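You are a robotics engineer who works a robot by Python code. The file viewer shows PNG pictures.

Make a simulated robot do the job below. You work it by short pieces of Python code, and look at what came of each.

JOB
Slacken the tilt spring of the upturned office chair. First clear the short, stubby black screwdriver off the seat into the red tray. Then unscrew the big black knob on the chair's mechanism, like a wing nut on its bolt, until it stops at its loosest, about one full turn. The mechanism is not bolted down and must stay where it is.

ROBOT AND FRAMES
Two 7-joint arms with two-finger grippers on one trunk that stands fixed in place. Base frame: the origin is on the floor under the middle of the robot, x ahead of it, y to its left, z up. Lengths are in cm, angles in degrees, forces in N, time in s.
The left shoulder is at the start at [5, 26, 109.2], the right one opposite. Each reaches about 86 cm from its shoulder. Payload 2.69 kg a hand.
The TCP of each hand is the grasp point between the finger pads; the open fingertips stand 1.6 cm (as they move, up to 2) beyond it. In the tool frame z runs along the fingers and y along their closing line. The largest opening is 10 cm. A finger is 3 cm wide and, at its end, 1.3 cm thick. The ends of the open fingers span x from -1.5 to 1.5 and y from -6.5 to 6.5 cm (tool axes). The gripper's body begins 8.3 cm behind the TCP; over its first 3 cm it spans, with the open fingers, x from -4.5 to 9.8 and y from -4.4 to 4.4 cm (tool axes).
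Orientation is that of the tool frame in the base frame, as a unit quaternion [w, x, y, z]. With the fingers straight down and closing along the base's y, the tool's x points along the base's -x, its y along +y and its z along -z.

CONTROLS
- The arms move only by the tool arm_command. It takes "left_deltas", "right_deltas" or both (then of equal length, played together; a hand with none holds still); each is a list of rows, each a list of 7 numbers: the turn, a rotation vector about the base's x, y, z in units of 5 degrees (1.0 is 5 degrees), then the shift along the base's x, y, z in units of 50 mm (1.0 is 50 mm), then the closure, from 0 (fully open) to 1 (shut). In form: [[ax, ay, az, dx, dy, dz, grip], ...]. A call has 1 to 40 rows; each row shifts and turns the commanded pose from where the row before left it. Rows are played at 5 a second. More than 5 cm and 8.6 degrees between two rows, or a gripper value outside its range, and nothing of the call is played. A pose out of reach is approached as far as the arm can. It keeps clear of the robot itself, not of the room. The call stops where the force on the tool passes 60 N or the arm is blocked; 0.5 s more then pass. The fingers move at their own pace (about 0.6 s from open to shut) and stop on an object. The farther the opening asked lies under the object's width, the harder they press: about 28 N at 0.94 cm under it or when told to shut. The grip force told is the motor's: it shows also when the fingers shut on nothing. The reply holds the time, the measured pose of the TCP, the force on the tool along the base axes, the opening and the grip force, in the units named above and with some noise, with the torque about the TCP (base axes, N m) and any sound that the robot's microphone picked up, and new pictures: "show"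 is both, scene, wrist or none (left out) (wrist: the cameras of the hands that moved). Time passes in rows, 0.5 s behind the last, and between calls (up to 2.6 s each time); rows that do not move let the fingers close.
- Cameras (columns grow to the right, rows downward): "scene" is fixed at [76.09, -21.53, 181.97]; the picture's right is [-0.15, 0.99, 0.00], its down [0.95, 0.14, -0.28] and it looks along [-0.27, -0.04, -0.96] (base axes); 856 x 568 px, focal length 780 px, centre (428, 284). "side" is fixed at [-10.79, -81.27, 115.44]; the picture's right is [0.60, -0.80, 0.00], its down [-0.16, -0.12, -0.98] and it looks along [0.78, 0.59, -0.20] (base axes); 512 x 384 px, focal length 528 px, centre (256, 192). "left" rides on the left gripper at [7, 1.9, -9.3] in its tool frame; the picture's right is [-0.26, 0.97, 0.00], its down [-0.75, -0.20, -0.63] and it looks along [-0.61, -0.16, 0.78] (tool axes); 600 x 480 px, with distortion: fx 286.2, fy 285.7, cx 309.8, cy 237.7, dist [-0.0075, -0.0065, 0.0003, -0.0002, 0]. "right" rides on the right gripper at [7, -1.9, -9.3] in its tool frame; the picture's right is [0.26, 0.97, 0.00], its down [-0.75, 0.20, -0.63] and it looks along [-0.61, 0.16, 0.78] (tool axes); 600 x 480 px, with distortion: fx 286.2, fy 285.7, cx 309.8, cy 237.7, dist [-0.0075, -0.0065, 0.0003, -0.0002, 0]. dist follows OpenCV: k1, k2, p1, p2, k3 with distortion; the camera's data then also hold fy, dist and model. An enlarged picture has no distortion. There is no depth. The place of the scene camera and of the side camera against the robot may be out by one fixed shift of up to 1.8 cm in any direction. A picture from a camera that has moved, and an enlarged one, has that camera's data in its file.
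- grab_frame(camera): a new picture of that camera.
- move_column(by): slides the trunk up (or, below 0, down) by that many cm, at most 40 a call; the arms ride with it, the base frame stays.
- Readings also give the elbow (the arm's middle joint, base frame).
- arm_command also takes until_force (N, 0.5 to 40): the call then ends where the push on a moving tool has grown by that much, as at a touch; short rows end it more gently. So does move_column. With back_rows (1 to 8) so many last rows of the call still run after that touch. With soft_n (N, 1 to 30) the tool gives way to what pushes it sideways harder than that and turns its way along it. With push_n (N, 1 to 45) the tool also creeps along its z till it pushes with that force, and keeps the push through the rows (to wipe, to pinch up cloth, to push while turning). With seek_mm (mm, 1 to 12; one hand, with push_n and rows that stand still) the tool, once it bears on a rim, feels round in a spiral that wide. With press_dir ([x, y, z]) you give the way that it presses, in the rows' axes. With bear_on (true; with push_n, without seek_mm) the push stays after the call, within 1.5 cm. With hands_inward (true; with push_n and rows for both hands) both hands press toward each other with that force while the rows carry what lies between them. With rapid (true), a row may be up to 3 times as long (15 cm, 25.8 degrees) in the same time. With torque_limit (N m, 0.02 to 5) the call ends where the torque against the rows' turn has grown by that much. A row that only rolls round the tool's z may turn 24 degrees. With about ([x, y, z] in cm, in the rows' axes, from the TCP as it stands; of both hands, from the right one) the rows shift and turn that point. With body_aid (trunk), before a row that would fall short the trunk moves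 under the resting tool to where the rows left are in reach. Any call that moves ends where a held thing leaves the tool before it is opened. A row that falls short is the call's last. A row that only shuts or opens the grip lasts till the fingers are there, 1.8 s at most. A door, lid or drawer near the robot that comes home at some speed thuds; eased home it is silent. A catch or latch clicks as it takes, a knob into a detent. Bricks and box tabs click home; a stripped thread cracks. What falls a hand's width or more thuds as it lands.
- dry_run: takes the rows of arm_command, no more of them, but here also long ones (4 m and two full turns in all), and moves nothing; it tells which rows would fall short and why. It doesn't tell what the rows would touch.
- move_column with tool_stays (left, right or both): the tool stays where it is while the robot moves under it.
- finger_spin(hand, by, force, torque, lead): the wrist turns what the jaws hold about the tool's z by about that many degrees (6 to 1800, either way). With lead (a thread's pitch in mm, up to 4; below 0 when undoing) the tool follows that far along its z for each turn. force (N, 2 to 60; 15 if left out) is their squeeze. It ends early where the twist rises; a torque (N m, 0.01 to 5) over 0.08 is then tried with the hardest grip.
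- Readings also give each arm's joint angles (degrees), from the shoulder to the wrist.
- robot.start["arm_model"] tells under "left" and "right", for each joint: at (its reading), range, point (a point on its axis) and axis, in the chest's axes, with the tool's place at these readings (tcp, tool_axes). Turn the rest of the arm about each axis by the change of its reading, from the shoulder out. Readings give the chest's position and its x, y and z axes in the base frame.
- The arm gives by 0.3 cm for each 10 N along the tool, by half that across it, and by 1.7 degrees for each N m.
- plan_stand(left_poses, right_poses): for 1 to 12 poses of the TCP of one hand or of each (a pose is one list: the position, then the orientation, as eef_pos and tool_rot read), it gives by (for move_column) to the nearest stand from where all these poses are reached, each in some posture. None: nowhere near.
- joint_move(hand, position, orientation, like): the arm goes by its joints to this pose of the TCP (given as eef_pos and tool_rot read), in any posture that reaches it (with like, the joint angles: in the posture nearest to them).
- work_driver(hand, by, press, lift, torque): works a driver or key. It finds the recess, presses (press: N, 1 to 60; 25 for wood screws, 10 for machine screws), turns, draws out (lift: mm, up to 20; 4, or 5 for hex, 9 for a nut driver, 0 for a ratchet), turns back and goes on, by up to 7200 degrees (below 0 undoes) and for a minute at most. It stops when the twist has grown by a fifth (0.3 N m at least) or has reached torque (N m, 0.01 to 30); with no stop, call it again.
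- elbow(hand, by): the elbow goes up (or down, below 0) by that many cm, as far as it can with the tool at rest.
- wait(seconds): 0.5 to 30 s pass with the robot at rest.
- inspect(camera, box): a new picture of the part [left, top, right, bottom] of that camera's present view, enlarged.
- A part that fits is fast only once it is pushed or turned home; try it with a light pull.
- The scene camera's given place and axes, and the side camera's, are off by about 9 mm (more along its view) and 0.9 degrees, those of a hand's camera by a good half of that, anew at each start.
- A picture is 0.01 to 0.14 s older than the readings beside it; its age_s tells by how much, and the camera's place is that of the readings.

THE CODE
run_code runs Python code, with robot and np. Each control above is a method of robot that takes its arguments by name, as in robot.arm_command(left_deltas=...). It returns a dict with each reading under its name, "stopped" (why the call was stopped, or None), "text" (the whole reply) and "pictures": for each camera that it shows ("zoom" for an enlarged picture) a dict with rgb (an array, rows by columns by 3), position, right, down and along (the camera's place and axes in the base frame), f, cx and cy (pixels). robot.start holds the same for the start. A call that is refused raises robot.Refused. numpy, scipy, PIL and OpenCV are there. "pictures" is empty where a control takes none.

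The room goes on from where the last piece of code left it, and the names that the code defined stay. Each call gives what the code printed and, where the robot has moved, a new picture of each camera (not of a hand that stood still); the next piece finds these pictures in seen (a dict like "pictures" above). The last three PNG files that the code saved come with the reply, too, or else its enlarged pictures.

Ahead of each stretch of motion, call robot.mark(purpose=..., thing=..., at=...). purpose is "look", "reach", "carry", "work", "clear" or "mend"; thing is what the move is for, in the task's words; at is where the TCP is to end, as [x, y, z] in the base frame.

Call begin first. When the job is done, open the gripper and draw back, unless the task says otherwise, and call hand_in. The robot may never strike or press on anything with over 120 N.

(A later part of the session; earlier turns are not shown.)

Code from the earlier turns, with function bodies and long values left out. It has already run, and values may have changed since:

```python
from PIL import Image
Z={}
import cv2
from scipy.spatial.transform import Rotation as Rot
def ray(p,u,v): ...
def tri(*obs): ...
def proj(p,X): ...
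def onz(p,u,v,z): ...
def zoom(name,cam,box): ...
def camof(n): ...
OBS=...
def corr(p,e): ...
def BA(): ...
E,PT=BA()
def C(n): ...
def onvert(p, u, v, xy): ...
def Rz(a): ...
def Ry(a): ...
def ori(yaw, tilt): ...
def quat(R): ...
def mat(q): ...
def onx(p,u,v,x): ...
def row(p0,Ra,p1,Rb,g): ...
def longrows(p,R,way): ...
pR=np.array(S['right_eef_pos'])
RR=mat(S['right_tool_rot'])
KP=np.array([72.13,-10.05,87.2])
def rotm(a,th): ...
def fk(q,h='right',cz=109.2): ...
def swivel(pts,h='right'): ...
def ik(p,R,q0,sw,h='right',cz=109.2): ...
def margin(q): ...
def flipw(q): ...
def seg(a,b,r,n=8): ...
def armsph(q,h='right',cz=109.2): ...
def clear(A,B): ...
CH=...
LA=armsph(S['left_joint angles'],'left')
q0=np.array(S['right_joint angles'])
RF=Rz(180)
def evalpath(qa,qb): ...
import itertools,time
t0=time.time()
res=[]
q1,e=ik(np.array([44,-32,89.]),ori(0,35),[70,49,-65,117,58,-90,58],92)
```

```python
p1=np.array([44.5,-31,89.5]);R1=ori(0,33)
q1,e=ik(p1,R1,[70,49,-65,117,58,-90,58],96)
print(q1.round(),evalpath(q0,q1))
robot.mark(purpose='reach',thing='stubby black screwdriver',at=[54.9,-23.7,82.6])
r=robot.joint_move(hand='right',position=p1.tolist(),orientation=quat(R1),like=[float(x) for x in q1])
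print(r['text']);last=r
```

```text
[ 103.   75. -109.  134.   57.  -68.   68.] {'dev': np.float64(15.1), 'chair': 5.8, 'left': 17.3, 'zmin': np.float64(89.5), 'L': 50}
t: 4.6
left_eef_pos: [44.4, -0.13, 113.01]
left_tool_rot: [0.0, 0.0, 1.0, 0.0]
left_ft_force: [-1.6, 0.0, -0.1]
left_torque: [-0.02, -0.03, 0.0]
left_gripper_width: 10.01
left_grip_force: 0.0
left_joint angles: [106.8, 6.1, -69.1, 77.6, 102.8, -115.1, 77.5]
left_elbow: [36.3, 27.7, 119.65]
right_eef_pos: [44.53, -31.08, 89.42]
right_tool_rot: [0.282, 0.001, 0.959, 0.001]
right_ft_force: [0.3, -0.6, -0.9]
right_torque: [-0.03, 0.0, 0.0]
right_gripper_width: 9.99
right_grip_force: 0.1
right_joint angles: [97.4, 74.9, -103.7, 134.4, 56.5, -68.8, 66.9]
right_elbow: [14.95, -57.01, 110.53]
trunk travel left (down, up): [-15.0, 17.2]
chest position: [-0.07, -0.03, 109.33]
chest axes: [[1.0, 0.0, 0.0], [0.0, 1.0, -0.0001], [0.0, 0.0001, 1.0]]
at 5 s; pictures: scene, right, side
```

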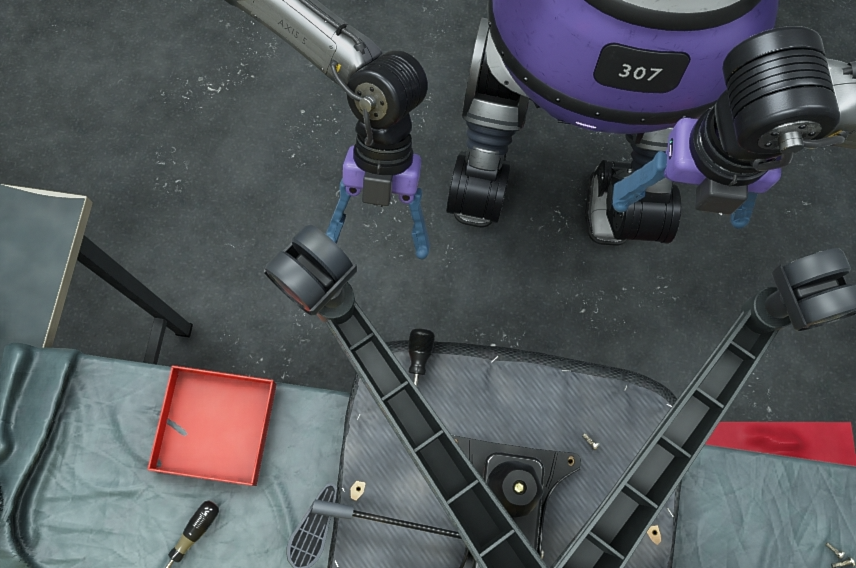

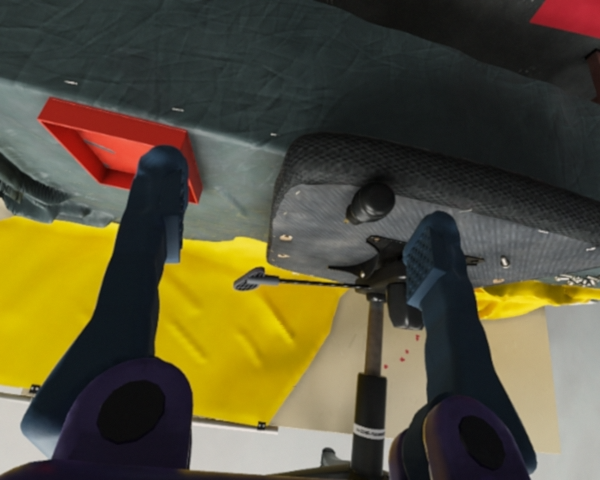

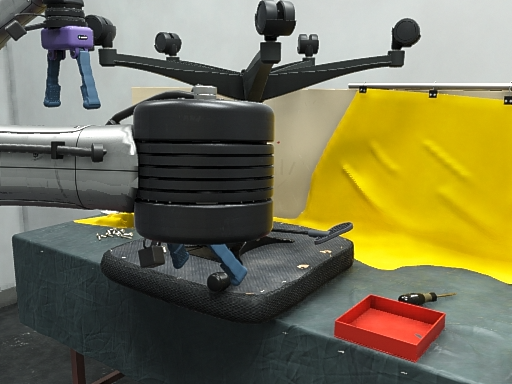

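```python
zoom('r4','right',[270,160,430,288])
zoom('r5','right',[20,60,230,228])
def overlay(n,pts,fn,rad=3):
    im=Z[n]['rgb'].copy();im=(255*(im/255.)**.7).astype(np.uint8)
    for X in pts:
        u,v=proj(C(n),X)
        if abs(u)<5000 and abs(v)<5000:cv2.circle(im,(int(round(u)),int(round(v))),rad,(0,255,0),1)
    Image.fromarray(im).save(fn)
ring=[[55.2,-23.73+1.7*np.cos(a),81.85+1.7*np.sin(a)] for a in np.linspace(0,6.28,24)]
overlay('r4',list(PT.values())+ring,'o1.png');overlay('r5',list(PT.values()),'o2.png')
def cur():return np.array(last['right_eef_pos']),mat(last['right_tool_rot'])
for tilt in (50,58):
  way=[([52,-23.73,87],ori(0,25),.3),([54.9,-23.73,82.6],ori(0,25),.3),([54.9,-23.73,88],ori(0,25),1),([66.3,-49.8,86],ori(0,25),1),([66.3,-49.8,77.2],ori(0,25),1),
     ([62,-46,88],ori(0,25),0),([60,-10,94],ori(-20,tilt),0),(KP,ori(-30,tilt),0)]+[(KP,ori(y,tilt),0) for y in (-35,-40,-45,0,40,50,60,65,70,75,80)]
  r=robot.dry_run(right_deltas=longrows(*cur(),way));print(r['text'])
```

```text
every row is in reach
every row is in reach
at 5 s; pictures: scene, side, o1.png, o2.png
```

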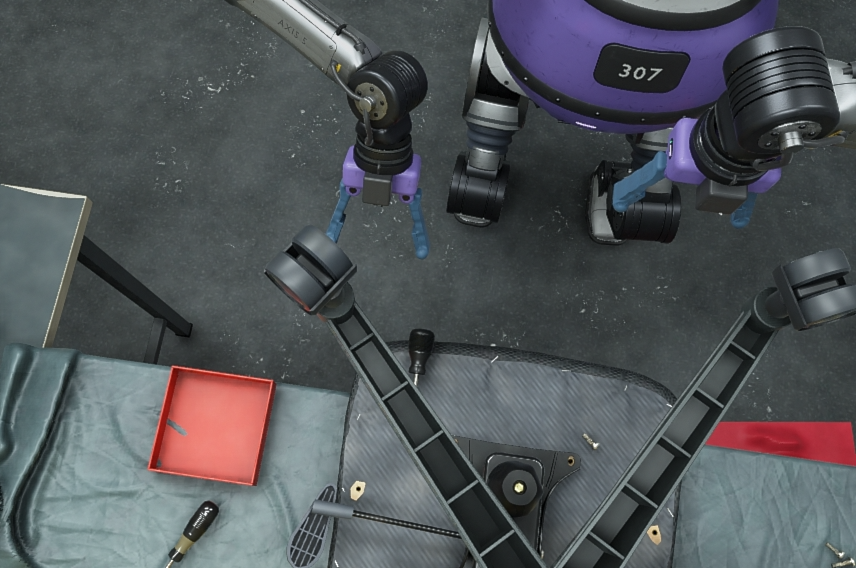

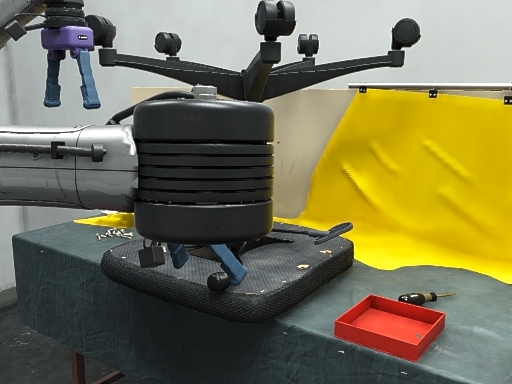

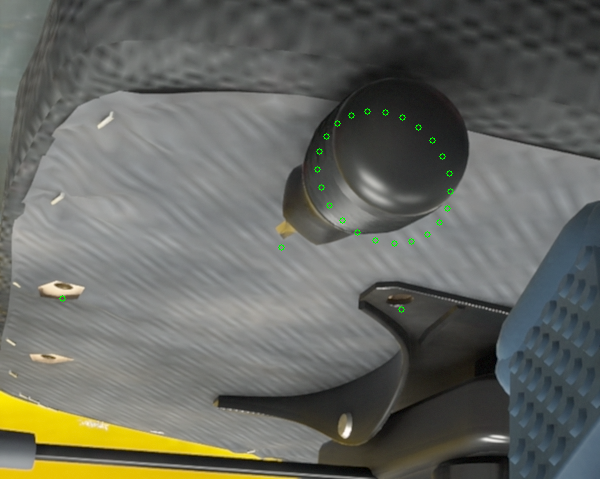

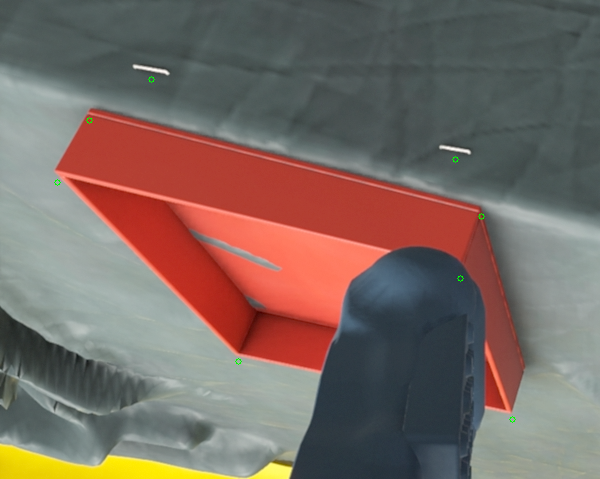

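```python
OBS['tnutR'].append(('r4',62,290));OBS['holeR'].append(('r4',399,299));OBS['tip'].append(('r4',281,233))
OBS['trayNR'].append(('r5',57,171));OBS['trayNRb'].append(('r5',91,109));OBS['trayNLb'].append(('r5',481,208));OBS['trayFL'].append(('r5',512,412));OBS['trayFR'].append(('r5',238,355))
OBS['stT1'].append(('r5',455,150));OBS['stT2'].append(('r5',151,70))
E,PT=BA()
print('handle mid',tri((C('s7'),404,200),(C('r1'),212,85),(C('l1'),79,82),(C('d7'),190,203),(C('r4'),385,166)))
print('butt',tri((C('s7'),414,105),(C('r1'),217,68),(C('l1'),65,64),(C('d7'),137,217),(C('r4'),408,143)))
for uv in [(316,170),(496,185),(414,98),(410,140),(392,262),(371,415),(362,500)]:print(uv,onz(C('s7'),*uv,81.4))
```

```text
knobtop [ 72.36 -10.01  90.53] [0.05, 0.05, 0.07, 0.06]
holeL [67.71 -2.36 79.91] [0.03, 0.04, 0.01, 0.01]
holeR [ 67.68 -17.6   79.93] [0.05, 0.01, 0.03, 0.05]
tip [ 63.02 -23.73  80.52] [0.03, 0.03, 0.02, 0.06]
tnutR [ 75.04 -29.09  79.69] [0.02, 0.09, 0.04, 0.04, 0.0]
screwhead [65.46  0.65 80.38] [0.08, 0.05, 0.03]
staple [ 55.84 -13.7   79.76] [0.06, 0.08, 0.01, 0.07]
staple2 [56.   -4.   79.77] [0.01, 0.01]
trayNR [ 62.52 -57.05  76.82] [0.03, 0.04, 0.01, 0.03]
trayNL [ 62.57 -43.1   76.84] [0.04, 0.02, 0.02, 0.04]
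trayFL [ 76.45 -43.13  76.8 ] [0.07, 0.05, 0.04, 0.02]
trayFR [ 76.37 -57.02  76.86] [0.06, 0.03, 0.06, 0.03]
trayNLb [ 62.47 -43.09  73.96] [0.03, 0.04, 0.03, 0.01]
trayNRb [ 62.46 -57.07  73.99] [0.02, 0.02, 0.04]
stT1 [ 62.06 -44.58  71.91] [0.03, 0.02, 0.06, 0.0]
stT2 [ 62.04 -55.58  71.91] [0.01, 0.03, 0.03]
sockR [ 61.3  -30.48 122.12] [0.06, 0.07]
sockL [ 56.73   4.92 122.17] [0.01, 0.01]
s5 [0.21 0.11]
s5 [0.01 0.06]
s6 [ 0.01 -0.12]
s6 [-0.16 -0.13]
d6 [-0.01 -0.06]
d6 [ 0.04 -0.1 ]
d6 [ 0.   -0.04]
d6 [ 0.05 -0.06]
{'scene': array([-0.59, -0.15, -1.14, -0.01,  1.28,  0.04]), 'side': array([-0.03, -0.68, -0.32, -0.55,  0.26,  0.09]), 'right': array([0.18, 0.13, 0.16, 0.35, 0.2 , 0.1 ]), 'left': array([-0.14,  0.26,  0.25, -0.38, -0.  , -0.32])}
handle mid (array([ 55.3 , -23.74,  81.5 ]), [0.12, 0.23, 0.03, 0.13, 0.11])
butt (array([ 53.75, -23.78,  81.76]), [0.1, 0.08, 0.17, 0.1, 0.06])
(316, 170) [ 55.06 -25.42  81.4 ]
(496, 185) [ 54.86 -22.05  81.4 ]
(414, 98) [ 53.43 -23.8   81.4 ]
(410, 140) [ 54.24 -23.76  81.4 ]
(392, 262) [ 56.59 -23.76  81.4 ]
(371, 415) [ 59.49 -23.74  81.4 ]
(362, 500) [ 61.07 -23.68  81.4 ]
at 5 s; pictures: none, as the robot has not moved
```

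```python
from scipy.spatial.transform import Slerp
from scipy.special import comb
def bez(ctrl,Ra,Rb,n,g,rspan=(0,1)):
    ctrl=np.array(ctrl,float);m=len(ctrl)-1;u=np.linspace(0,1,400)
    B=sum(comb(m,i)*(u**i*(1-u)**(m-i))[:,None]*ctrl[i] for i in range(m+1))
    s=np.r_[0,np.cumsum(np.linalg.norm(np.diff(B,axis=0),axis=1))];s/=s[-1]
    t=(1-np.cos(np.linspace(0,np.pi,n+1)))/2
    Pp=np.stack([np.interp(t,s,B[:,k]) for k in range(3)],1)
    sl=Slerp([0,1],Rot.from_matrix([Ra,Rb]));Rs=sl(np.clip((t-rspan[0])/(rspan[1]-rspan[0]),0,1)).as_matrix()
    gs=[g(x) if callable(g) else g for x in t]
    return [row(Pp[i],Rs[i],Pp[i+1],Rs[i+1],float(gs[i+1])) for i in range(n)],Pp
def brief(r):
    print('stopped:',r['stopped']);print('\n'.join(l for l in r['text'].split('\n') if not l.startswith(('left_','chest axes'))))
p,R=cur();G=np.array([55.0,-23.75,82.1])
rows,Pp=bez([p,[50,-24,90],[53,-23.75,87.5],G],R,ori(0,25),12,0.4,(0,.8));print(Pp.round(1))
last=robot.arm_command(right_deltas=rows);brief(last)
zoom('r6','right',[200,100,440,292]);zoom('d10','side',[185,240,275,308]);zoom('s10','scene',[370,300,480,390]);
```

```text
[[ 44.5 -31.1  89.4]
 [ 44.7 -30.9  89.4]
 [ 45.2 -30.2  89.5]
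 [ 46.1 -29.2  89.5]
 [ 47.2 -27.9  89.4]
 [ 48.7 -26.5  89.2]
 [ 50.3 -25.2  88.5]
 [ 51.9 -24.4  87.3]
 [ 53.1 -23.9  85.8]
 [ 54.  -23.8  84.3]
 [ 54.6 -23.8  83.1]
 [ 54.9 -23.8  82.4]
 [ 55.  -23.8  82.1]]
stopped: None
t: 7.3
right_eef_pos: [54.95, -23.58, 82.25]
right_tool_rot: [0.217, 0.0, 0.976, -0.001]
right_ft_force: [0.1, -0.4, -0.5]
right_torque: [-0.06, 0.01, 0.0]
right_gripper_width: 6.02
right_grip_force: 0.0
right_joint angles: [90.1, 47.9, -104.5, 106.4, 62.2, -64.6, 66.9]
right_elbow: [28.6, -49.22, 108.68]
right joints allow a turn about the tool's z of: [110.0, -250.0]
trunk travel left (down, up): [-15.0, 17.2]
chest position: [-0.03, 0.04, 109.06]
at 7 s; pictures: scene, right, side, 069_zoom.png, 070_zoom.png, 071_zoom.png
```

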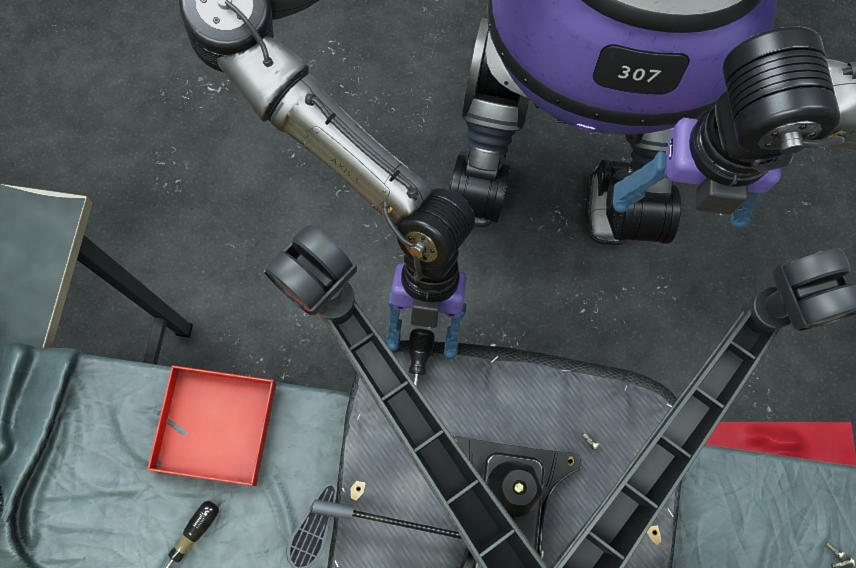

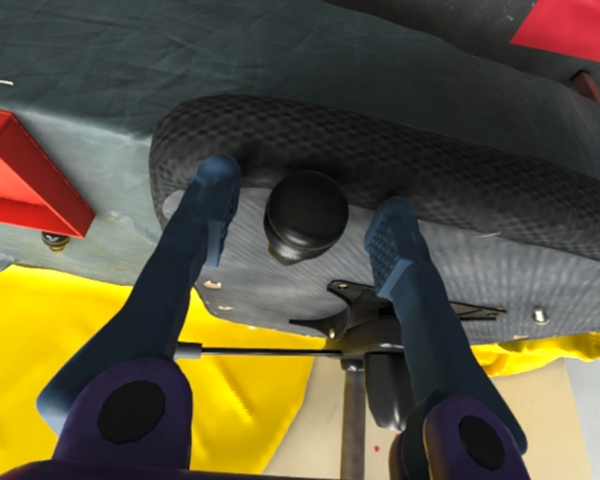

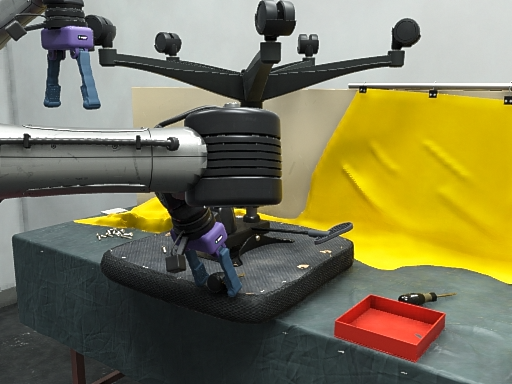

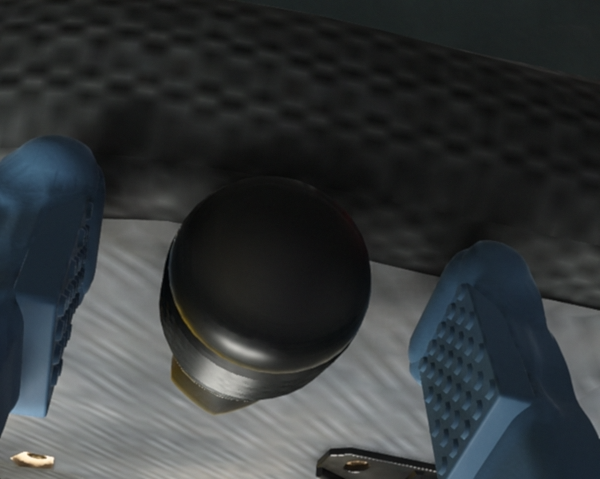

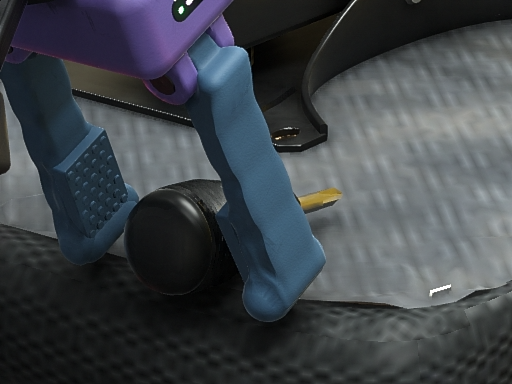

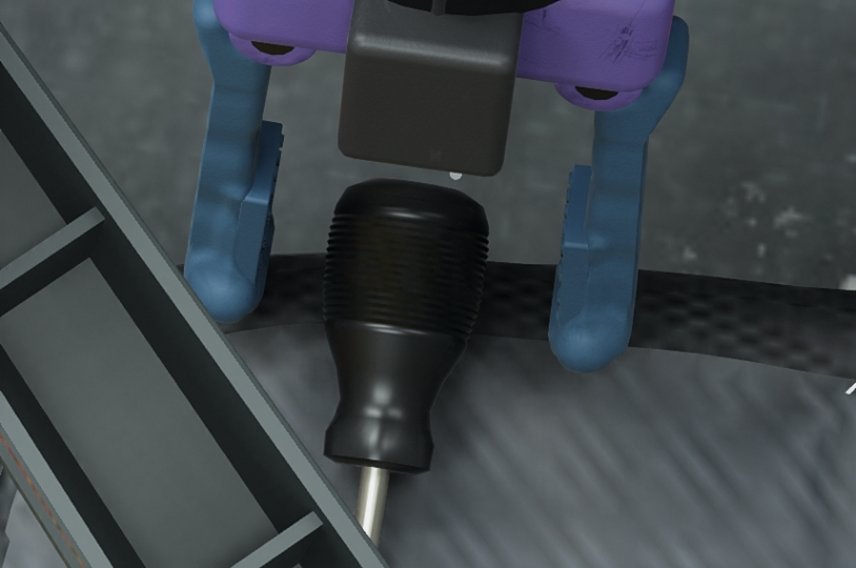

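```python
print('paddle',onz(C('s1'),92,390,85),onz(C('s1'),5,520,85))
last=robot.arm_command(right_deltas=[[0,0,0,0,-.025,-.03,.55],[0,0,0,0,0,0,.76]]);brief(last)
if 2.8<last['right_gripper_width']<3.7 and last['right_grip_force']>10:
    p,R=cur();Gp=p.copy();T=np.array([66.4,-50.05,78.2])
    robot.mark(purpose='carry',thing='stubby black screwdriver',at=[66.4,-50.05,76.6])
    rows,Pp=bez([p,p+[0,0,9],[56,-40,91],[66.4,-51,90],[66.4,-50.05,86],T],R,ori(0,25),18,0.76);print(Pp.round(1))
    last=robot.arm_command(right_deltas=rows);brief(last)
    zoom('d11','side',[320,260,470,373]);zoom('s11','scene',[120,340,320,500]);
```

```text
paddle [ 74.96 -32.03  85.  ] [ 82.61 -35.64  85.  ]
stopped: None
t: 8.0
right_eef_pos: [54.89, -23.79, 82.06]
right_tool_rot: [0.218, 0.0, 0.976, -0.001]
right_ft_force: [-0.2, -1.2, 1.2]
right_torque: [-0.06, -0.04, -0.06]
right_gripper_width: 3.34
right_grip_force: 22.6
right_joint angles: [90.3, 48.0, -105.5, 106.3, 62.0, -63.8, 67.1]
right_elbow: [28.76, -49.52, 108.89]
right joints allow a turn about the tool's z of: [110.0, -250.0]
trunk travel left (down, up): [-15.0, 17.2]
chest position: [0.0, -0.04, 109.3]
[[ 54.9 -23.8  82.1]
 [ 54.9 -23.8  82.4]
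 [ 54.9 -23.9  83.3]
 [ 55.  -24.4  84.6]
 [ 55.1 -25.6  86.2]
 [ 55.5 -27.6  87.5]
 [ 56.2 -30.2  88.5]
 [ 57.1 -33.2  89.2]
 [ 58.2 -36.3  89.5]
 [ 59.6 -39.5  89.5]
 [ 61.1 -42.5  89.2]
 [ 62.8 -45.4  88.4]
 [ 64.3 -47.8  87.1]
 [ 65.6 -49.3  85.1]
 [ 66.2 -49.9  82.8]
 [ 66.4 -50.1  80.9]
 [ 66.4 -50.1  79.4]
 [ 66.4 -50.1  78.5]
 [ 66.4 -50.   78.2]]
stopped: None
t: 12.0
right_eef_pos: [66.46, -49.94, 78.13]
right_tool_rot: [0.217, -0.001, 0.976, -0.001]
right_ft_force: [-0.2, -0.3, -1.2]
right_torque: [0.0, -0.02, -0.02]
right_gripper_width: 3.34
right_grip_force: 22.8
right_joint angles: [81.5, 50.9, -100.2, 55.5, 92.8, -48.1, 5.3]
right_elbow: [27.23, -50.72, 105.78]
right joints allow a turn about the tool's z of: [160.0, -170.0]
trunk travel left (down, up): [-15.0, 17.2]
chest position: [0.13, -0.09, 109.38]
at 12 s; pictures: scene, right, side, 075_zoom.png, 076_zoom.png
```

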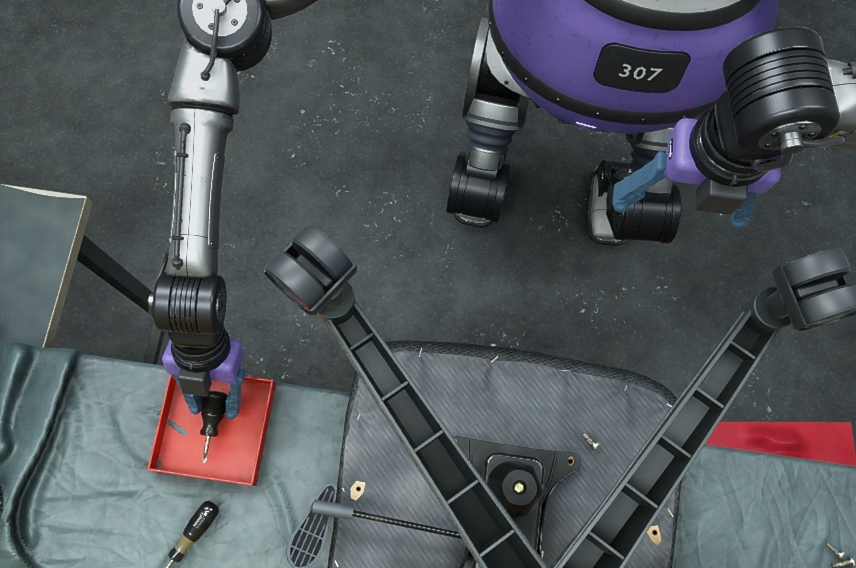

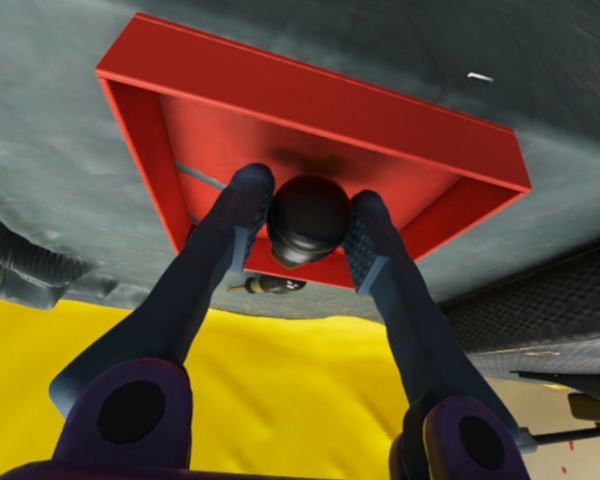

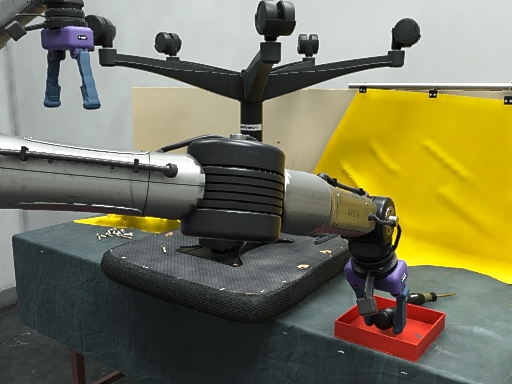

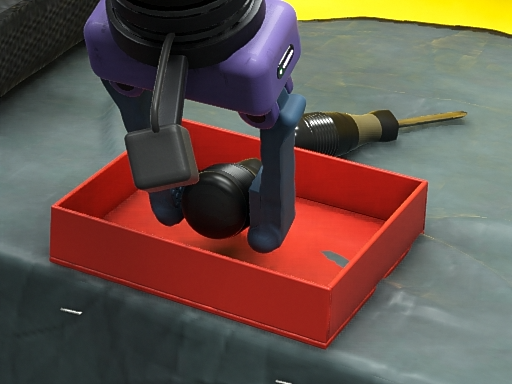

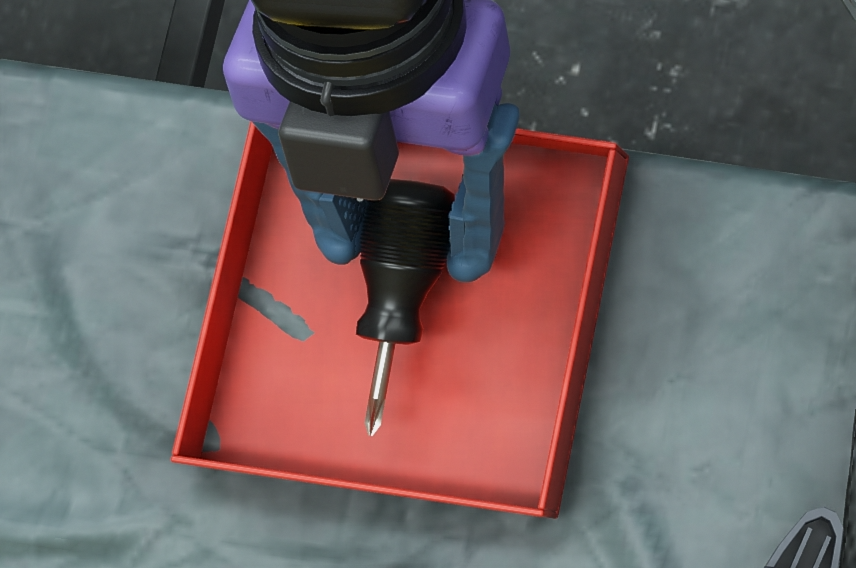

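```python
Z['r7']=seen['right']
last=robot.arm_command(right_deltas=[[0,0,0,0,0,-d/5,.76] for d in (.4,.4,.3,.2,.15,.15,.15,.15,.15)],until_force=3);brief(last)
```

```text
stopped: stopped in row 9 (right hand): the force on the tool changed by as much as was asked; the commanded pose now lies on the row's line, as far along as the tool got
t: 14.3
right_eef_pos: [66.54, -50.02, 76.51]
right_tool_rot: [0.217, 0.0, 0.976, -0.001]
right_ft_force: [0.0, 0.4, -0.2]
right_torque: [-0.01, -0.03, 0.01]
right_gripper_width: 3.34
right_grip_force: 23.3
right_joint angles: [79.6, 50.0, -99.6, 53.9, 93.0, -46.8, 4.5]
right_elbow: [27.43, -49.86, 104.8]
right joints allow a turn about the tool's z of: [170.0, -170.0]
trunk travel left (down, up): [-15.2, 17.1]
chest position: [0.12, -0.09, 109.38]
stopped in row 9 (right hand): the force on the tool changed by as much as was asked; the commanded pose now lies on the row's line, as far along as the tool got
at 14 s; pictures: scene, right, side
```

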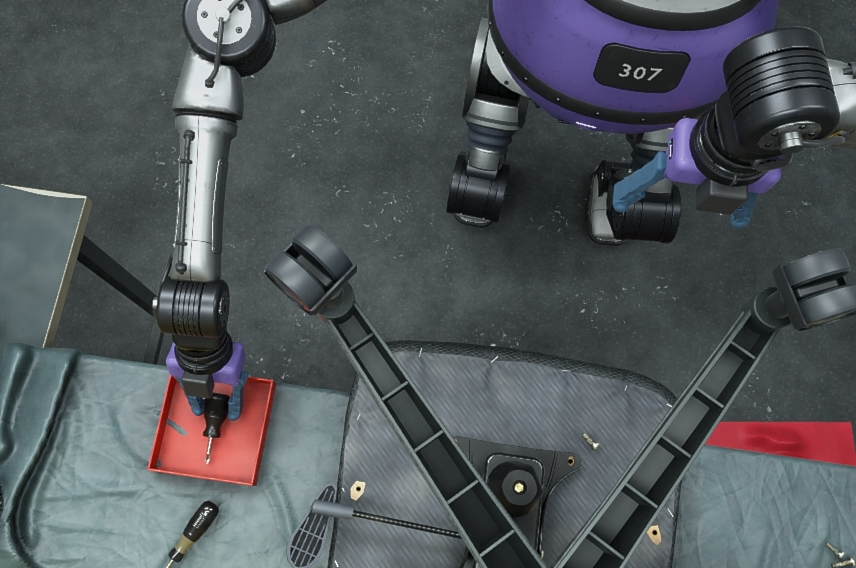

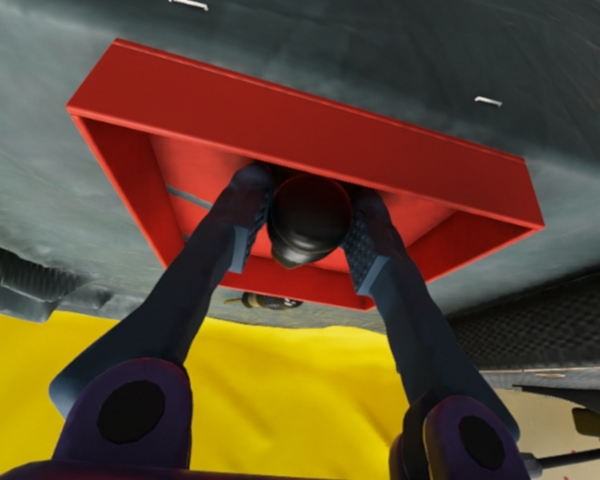

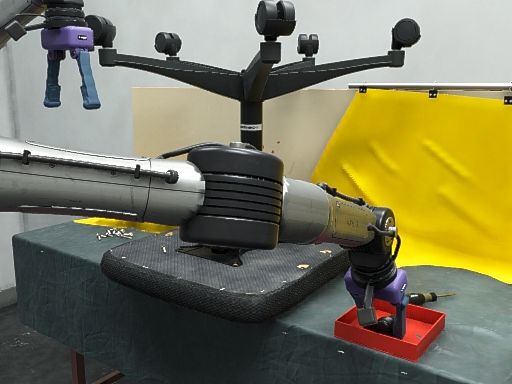

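```python
Z['r8']=seen['right']
OBS['trayNR']+=[('r7',95.5,70),('r8',66,107)];OBS['trayNL']+=[('r7',532,190),('r8',545,228)];OBS['stT1']+=[('r7',480,76),('r8',488,100)]
OBS['holeR'].append(('r6',357,466));OBS['tnutR'].append(('r6',33,460))
E,PT=BA()
print('rod root',tri((C('r1'),262,400),(C('d3'),416,246)),'rod end',tri((C('s1'),138,452),(C('r1'),55,377),(C('l1'),158,400),(C('d1'),444,173)))
print('pivot',tri((C('r1'),238,381),(C('d3'),468,308),(C('r4'),346,425)))
K=PT['knobtop'][:2].copy();TILT=55;ZG=86.9;D=0.8
def kpose(yaw,K=None,z=None):
    K=globals()['K'] if K is None else K
    a=np.radians(yaw);return np.array([K[0]+D*np.cos(a),K[1]+D*np.sin(a),ZG if z is None else z]),ori(yaw,TILT)
Gk,Rk=kpose(-32);PRE=Gk-10*Rk[:,2];print(PRE)
p,R=cur()
rowsB,Pp=bez([p,p+[-1,0,10],[60,-48,96],[58,-22,97],[60,-5,96],PRE],R,Rk,22,lambda t:float(np.interp(t,[0,.2,.7],[.48,.48,.05])),(.1,.95))
KN=[(np.array([K[0],K[1],z]),r) for z,r in((85,3.4),(87,3.2),(88.2,2.9))]+seg([80,-13,84.5],[79,-33,85],1,10)+seg([76,-33,85],[86,-35,86],2.5,5)
pp,Rr=p.copy(),R.copy();q=np.array(last['right_joint angles'])
for rw in rowsB:
    pp=pp+np.array(rw[3:6])*5;Rr=Rot.from_rotvec(np.array(rw[:3])*5,degrees=True).as_matrix()@Rr
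    q,e=ik(pp,Rr,q,100);A=armsph(q);print(pp.round(1),round(np.linalg.norm(rw[3:6])*5,1),round(np.linalg.norm(rw[:3])*5,1),clear(A,CH),clear(A,LA),clear(A,KN))
print(robot.dry_run(right_deltas=rowsB)['text'])
```

```text
knobtop [72.31 -9.97 90.58] [0.05, 0.05, 0.06, 0.05]
holeL [67.67 -2.31 79.99] [0.03, 0.04, 0.02, 0.01]
holeR [ 67.65 -17.51  79.98] [0.05, 0.02, 0.02, 0.11, 0.06]
tip [ 63.   -23.67  80.55] [0.05, 0.04, 0.01, 0.09]
tnutR [ 74.98 -29.01  79.74] [0.04, 0.08, 0.04, 0.05, 0.04, 0.05]
screwhead [65.42  0.69 80.46] [0.07, 0.05, 0.03]
staple [ 55.83 -13.63  79.82] [0.06, 0.08, 0.0, 0.07]
staple2 [55.98 -3.95 79.86] [0.01, 0.01]
trayNR [ 62.5  -56.88  76.82] [0.02, 0.04, 0.02, 0.05, 0.1, 0.04]
trayNL [ 62.51 -42.96  76.88] [0.04, 0.04, 0.04, 0.03, 0.04, 0.1]
trayFL [ 76.39 -43.    76.81] [0.07, 0.05, 0.04, 0.03]
trayFR [ 76.31 -56.87  76.85] [0.05, 0.02, 0.06, 0.03]
trayNLb [ 62.44 -42.97  73.98] [0.02, 0.04, 0.05, 0.02]
trayNRb [ 62.44 -56.91  74.  ] [0.02, 0.02, 0.04]
stT1 [ 62.04 -44.46  71.92] [0.05, 0.02, 0.03, 0.02, 0.09, 0.08]
stT2 [ 62.01 -55.42  71.92] [0.01, 0.03, 0.03]
sockR [ 61.26 -30.47 122.08] [0.06, 0.06]
sockL [ 56.7    4.87 122.18] [0.02, 0.01]
s5 [0.17 0.08]
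s5 [-0.01  0.04]
s6 [ 0.01 -0.11]
s6 [-0.15 -0.11]
d6 [ 0.01 -0.1 ]
d6 [ 0.04 -0.12]
d6 [-0.01 -0.02]
d6 [ 0.03 -0.03]
{'scene': array([-0.74, -0.18, -0.99, -0.02,  1.4 ,  0.02]), 'side': array([-0.06, -0.62, -0.13, -0.51,  0.24,  0.17]), 'right': array([0.13, 0.12, 0.22, 0.32, 0.33, 0.18]), 'left': array([-0.16,  0.28,  0.27, -0.36,  0.06, -0.27])}
rod root (array([ 78.91, -12.8 ,  84.08]), [0.11, 0.11]) rod end (array([ 77.82, -28.62,  86.09]), [0.11, 0.04, 0.11, 0.23])
pivot (array([ 79.86, -14.33,  81.84]), [0.06, 0.1, 0.09])
[66.0433301  -6.05131696 92.63576436]
[ 66.5 -50.   76.8] 0.3 0.0 23.5 36.6 13.0
[ 66.4 -50.   77.7] 0.9 0.0 22.8 36.7 12.7
[ 66.2 -49.9  79.1] 1.4 0.0 21.7 36.9 12.1
[ 65.8 -49.7  81. ] 2.0 0.0 20.2 37.1 11.5
[ 65.1 -49.1  83.3] 2.5 1.1 18.3 37.4 11.0
[ 64.3 -47.9  85.8] 2.9 2.6 16.1 35.8 10.4
[ 63.4 -45.8  88.2] 3.3 2.9 13.7 32.7 10.1
[ 62.5 -43.   90.3] 3.6 3.2 11.6 29.0 10.0
[ 61.7 -39.7  91.9] 3.8 3.4 9.0 24.8 10.5
[ 61.1 -35.9  93.2] 4.0 3.6 7.5 20.3 11.6
[ 60.6 -31.9  94.2] 4.1 3.6 7.7 15.7 13.2
[ 60.3 -27.9  94.8] 4.1 3.6 9.4 11.1 12.7
[ 60.3 -23.9  95.2] 4.0 3.6 11.6 6.6 10.1
[ 60.4 -20.1  95.4] 3.8 3.4 13.3 2.6 8.1
[ 60.7 -16.5  95.4] 3.6 3.2 12.2 -0.6 6.7
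[ 61.2 -13.2  95.2] 3.3 2.9 9.9 -1.5 6.1
[ 61.9 -10.4  94.9] 2.9 2.6 8.3 -1.0 6.1
[62.8 -8.2 94.4] 2.5 2.2 7.6 -0.8 6.2
[63.9 -6.7 93.8] 2.0 1.5 7.5 -0.4 6.3
[65.  -6.1 93.2] 1.4 0.0 7.5 0.2 6.0
[65.8 -6.  92.8] 0.9 0.0 7.7 0.7 5.6
[66.  -6.1 92.6] 0.3 0.0 7.8 0.8 5.4
right hand would fall short: row 16, 17, 18, 19 (row 16: the arm would meet the other arm; short by 2.6 cm and 2.0 degrees; another posture of the arm reaches the last pose; with body_aid the robot looks for a place from which the rows are in reach)
at 14 s; pictures: scene, side
```

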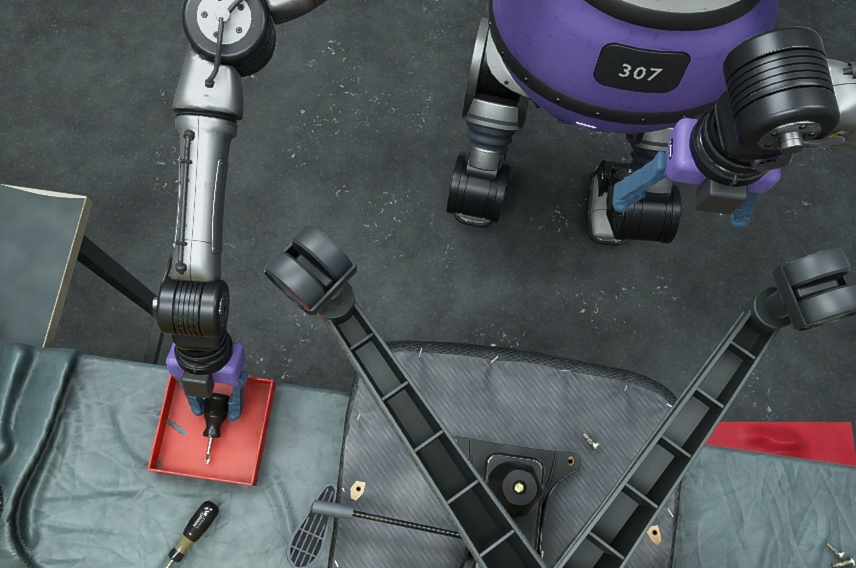

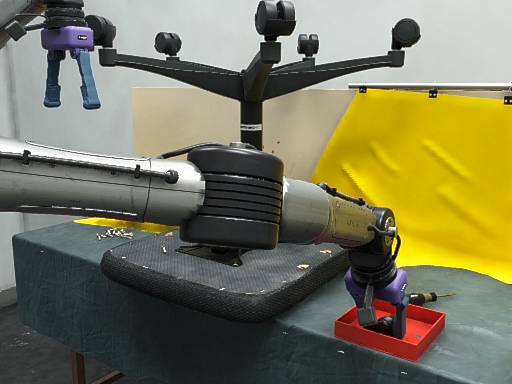

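```python
PRE=np.array([64.5,-10.3,89.0]);RP=ori(0,TILT)
p,R=cur()
rowsB,Pp=bez([p,p+[-1,0,10],[60,-48,91],[59,-24,90.5],[59.5,-11,90],PRE],R,RP,20,lambda t:float(np.interp(t,[0,.2,.7],[.48,.48,.08])),(.1,.95))
rowsC,Pc=bez([PRE,[68,-9.9,88],[71,-9.4,87.1],Gk],RP,Rk,10,.08,(0,1))
def sim(rows,p,R,q,sw=100):
    pp,Rr=p.copy(),R.copy()
    for rw in rows:
        pp=pp+np.array(rw[3:6])*5;Rr=Rot.from_rotvec(np.array(rw[:3])*5,degrees=True).as_matrix()@Rr
        q,e=ik(pp,Rr,q,sw);A=armsph(q);print(pp.round(1),round(np.linalg.norm(rw[3:6])*5,1),round(np.linalg.norm(rw[:3])*5,1),clear(A,CH),clear(A,LA),clear(A,KN),round(min(x[2]-r for x,r in A),1))
sim(rowsB+rowsC,p,R,np.array(last['right_joint angles']))
print(robot.dry_run(right_deltas=rowsB+rowsC+longrows(Gk,Rk,[(*kpose(y),0) for y in (0,35,68,30,-32,20,68)]))['text'])
```

```text
[ 66.5 -50.   76.8] 0.3 0.0 23.5 36.6 13.0 74.8
[ 66.4 -50.   77.7] 0.9 0.0 22.8 36.7 12.6 75.7
[ 66.1 -49.9  79.2] 1.5 0.0 21.6 36.9 12.1 77.1
[ 65.6 -49.6  81.1] 2.0 0.0 20.1 37.2 11.5 79.1
[ 64.8 -48.7  83.3] 2.5 1.6 18.4 37.6 11.0 81.3
[ 63.8 -47.   85.4] 2.9 2.1 16.6 35.5 10.5 83.4
[ 62.8 -44.3  87.1] 3.3 2.4 15.0 32.4 10.1 85.1
[ 61.9 -41.   88.2] 3.6 2.6 13.6 28.9 10.2 86.2
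[ 61.3 -37.4  89. ] 3.8 2.7 12.2 25.4 10.9 87.0
[ 60.8 -33.5  89.5] 3.9 2.8 11.6 21.8 12.2 87.5
[ 60.5 -29.7  89.8] 3.9 2.8 12.0 18.4 11.9 87.9
[ 60.3 -25.9  90. ] 3.8 2.7 13.3 15.3 11.0 88.0
[ 60.4 -22.3  90. ] 3.6 2.6 15.1 12.2 8.8 88.1
[ 60.6 -19.   89.9] 3.3 2.4 17.1 9.4 7.3 88.1
[ 61.  -16.1  89.8] 3.0 2.1 17.4 7.3 6.4 87.7
[ 61.6 -13.7  89.7] 2.5 1.8 16.9 6.0 6.0 87.1
[ 62.4 -11.8  89.4] 2.0 1.4 16.4 5.5 5.7 86.6
[ 63.4 -10.7  89.2] 1.5 0.2 15.7 5.4 5.2 86.3
[ 64.2 -10.4  89.1] 0.9 0.0 15.0 5.6 4.7 86.2
[ 64.5 -10.3  89. ] 0.3 0.0 14.7 5.7 4.5 86.1
[ 64.7 -10.3  88.9] 0.2 0.8 14.5 5.8 4.3 86.1
[ 65.3 -10.2  88.8] 0.6 2.3 13.7 5.9 3.7 85.9
[ 66.2 -10.1  88.5] 1.0 3.5 12.5 6.3 2.8 85.6
[ 67.4 -10.   88.2] 1.2 4.5 11.0 7.2 1.8 85.3
[68.7 -9.9 87.8] 1.4 4.9 9.3 7.2 1.0 84.9
[70.1 -9.8 87.5] 1.4 4.9 7.6 7.3 0.6 84.6
[71.3 -9.9 87.2] 1.2 4.5 6.1 7.3 0.6 84.3
[ 72.2 -10.1  87. ] 1.0 3.5 4.9 7.1 0.6 84.1
[ 72.8 -10.3  86.9] 0.6 2.3 4.0 7.1 0.6 84.0
[ 73.  -10.4  86.9] 0.2 0.8 3.8 7.1 0.6 84.0
every row is in reach
at 14 s; pictures: scene, side
```

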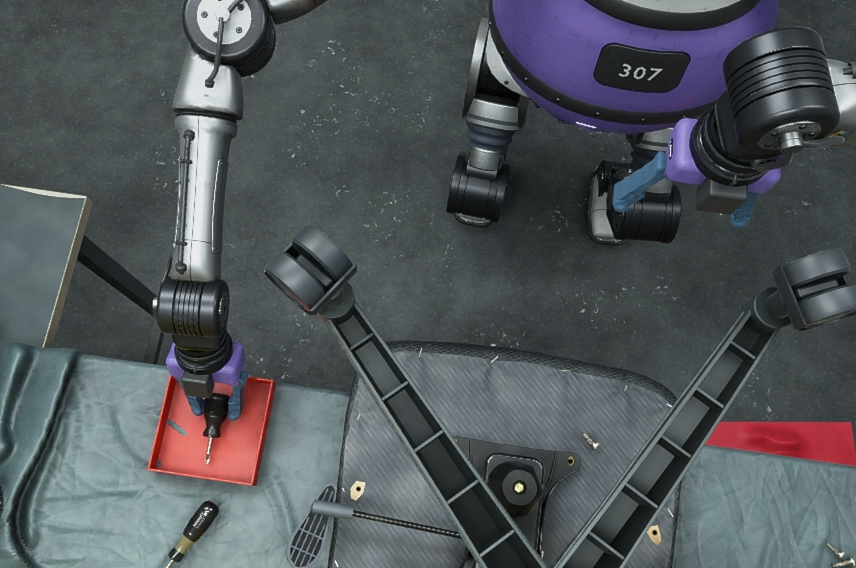

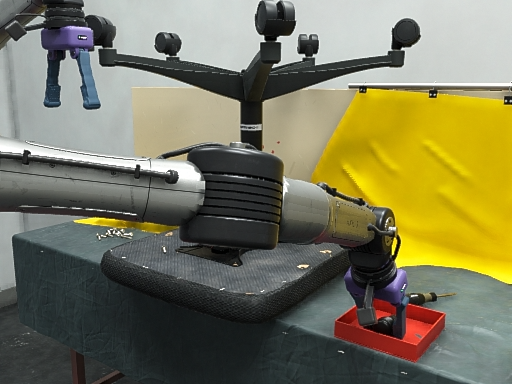

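```python
robot.mark(purpose='clear',thing='stubby black screwdriver',at=[66.5,-50.0,76.5])
last=robot.arm_command(right_deltas=[[0,0,0,0,0,0,.48]]);print(last['right_gripper_width'])
robot.mark(purpose='reach',thing='big black knob',at=Gk.round(1).tolist())
last=robot.arm_command(right_deltas=rowsB);brief(last)
zoom('r9','right',[200,150,450,350]);zoom('s12','scene',[120,340,320,500]);zoom('s13','scene',[470,445,565,525]);
```

```text
5.21
stopped: None
t: 19.2
right_eef_pos: [64.52, -10.26, 89.02]
right_tool_rot: [0.46, 0.001, 0.888, 0.001]
right_ft_force: [-0.6, -0.5, 0.0]
right_torque: [-0.01, 0.03, 0.02]
right_gripper_width: 9.26
right_grip_force: 0.0
right_joint angles: [85.6, 27.1, -98.8, 96.5, 28.6, -67.9, 87.2]
right_elbow: [35.24, -39.1, 106.48]
right joints allow a turn about the tool's z of: [150.0, -300.0]
trunk travel left (down, up): [-15.2, 17.1]
chest position: [0.12, -0.09, 109.37]
at 19 s; pictures: scene, right, side, 086_zoom.png, 087_zoom.png, 088_zoom.png
```

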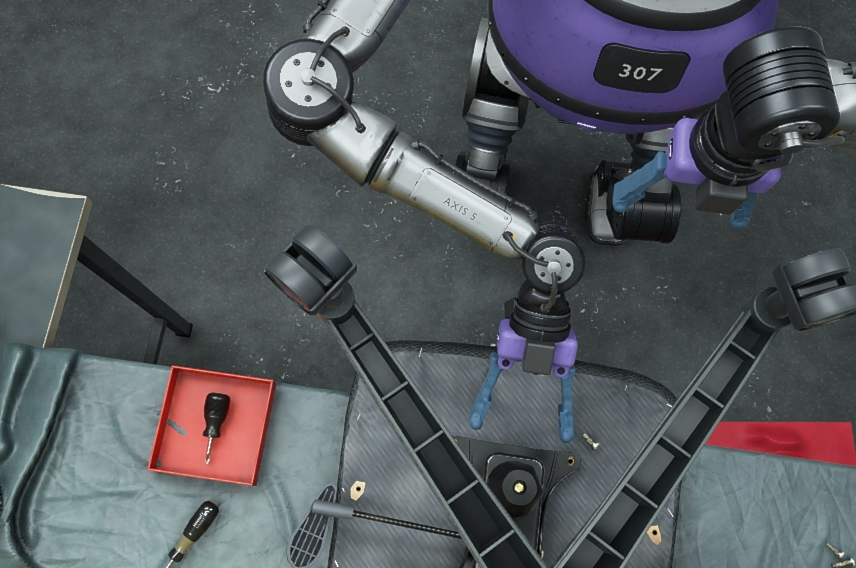

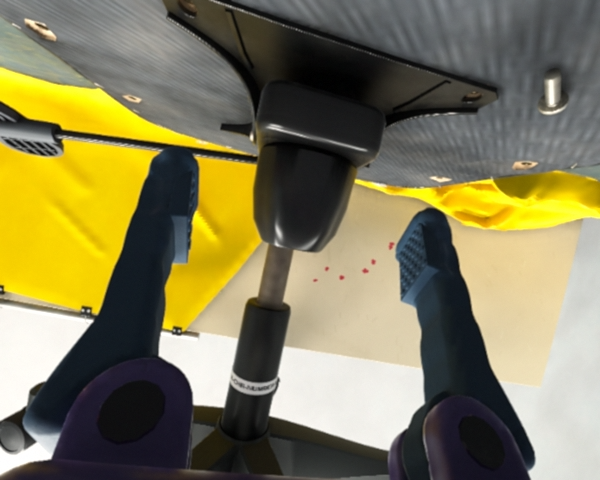

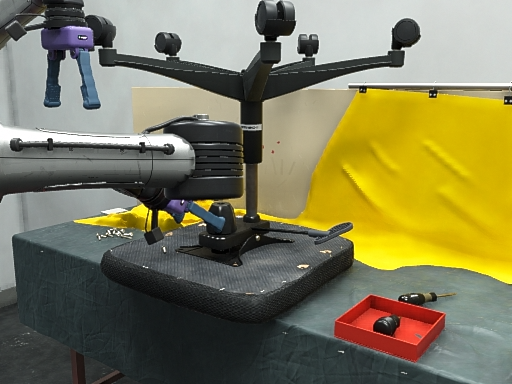

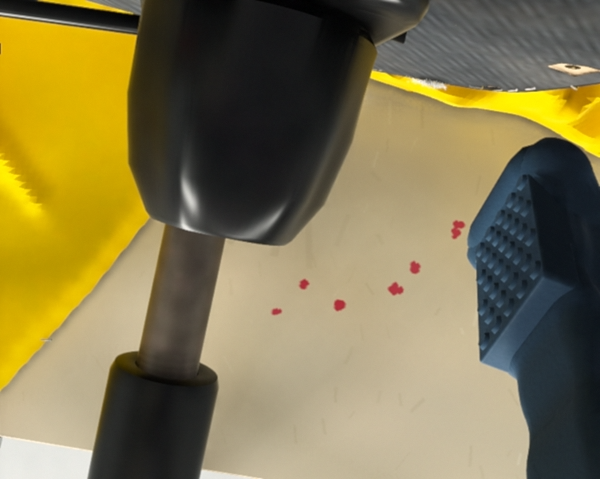

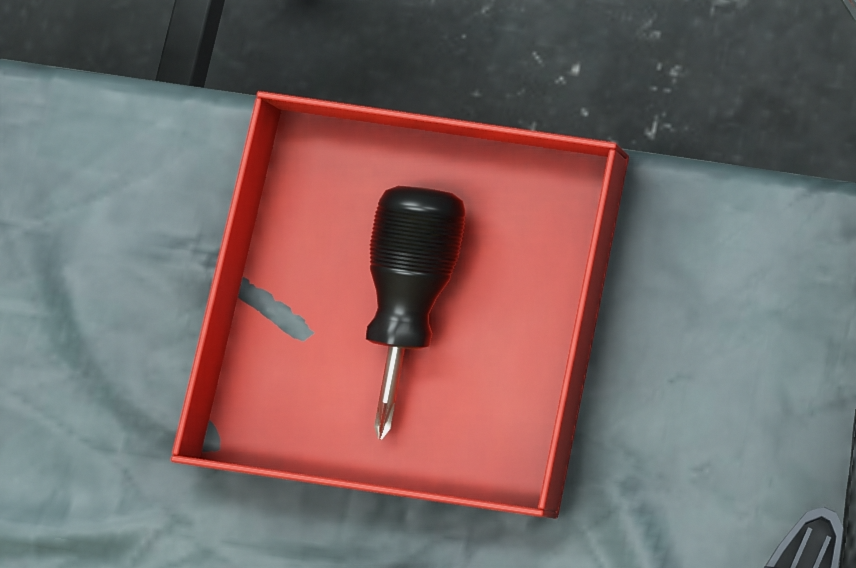

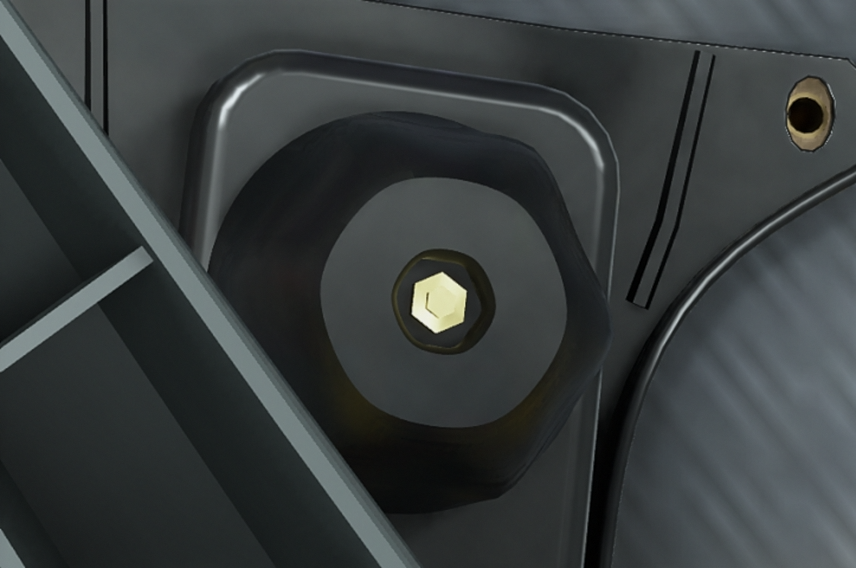

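```python
zoom('r10','right',[130,0,280,120]);zoom('r11','right',[440,50,590,170]);zoom('r12','right',[210,110,410,270])
for n in('r10','r11'):overlay(n,list(PT.values()),n+'.png',5)
prof=[(84.75,3.33),(87.5,3.09),(89.2,2.7),(90.55,1.95)]
overlay('r12',[[K[0]+r*np.cos(a),K[1]+r*np.sin(a),z] for z,r in prof for a in np.linspace(0,6.28,40)],'r12.png',1)
for uv in [(136,35),(367,85),(128,100),(350,145),(130,165),(326,200),(150,215),(288,243)]:print(uv,onvert(C('r9'),*uv,K))
```

```text
(136, 35) (np.float64(85.72), 3.32)
(367, 85) (np.float64(85.69), -3.3)
(128, 100) (np.float64(87.49), 3.19)
(350, 145) (np.float64(87.41), -3.19)
(130, 165) (np.float64(89.24), 2.79)
(326, 200) (np.float64(89.07), -2.85)
(150, 215) (np.float64(90.51), 1.97)
(288, 243) (np.float64(90.5), -2.05)
at 19 s; pictures: r10.png, r11.png, r12.png
```

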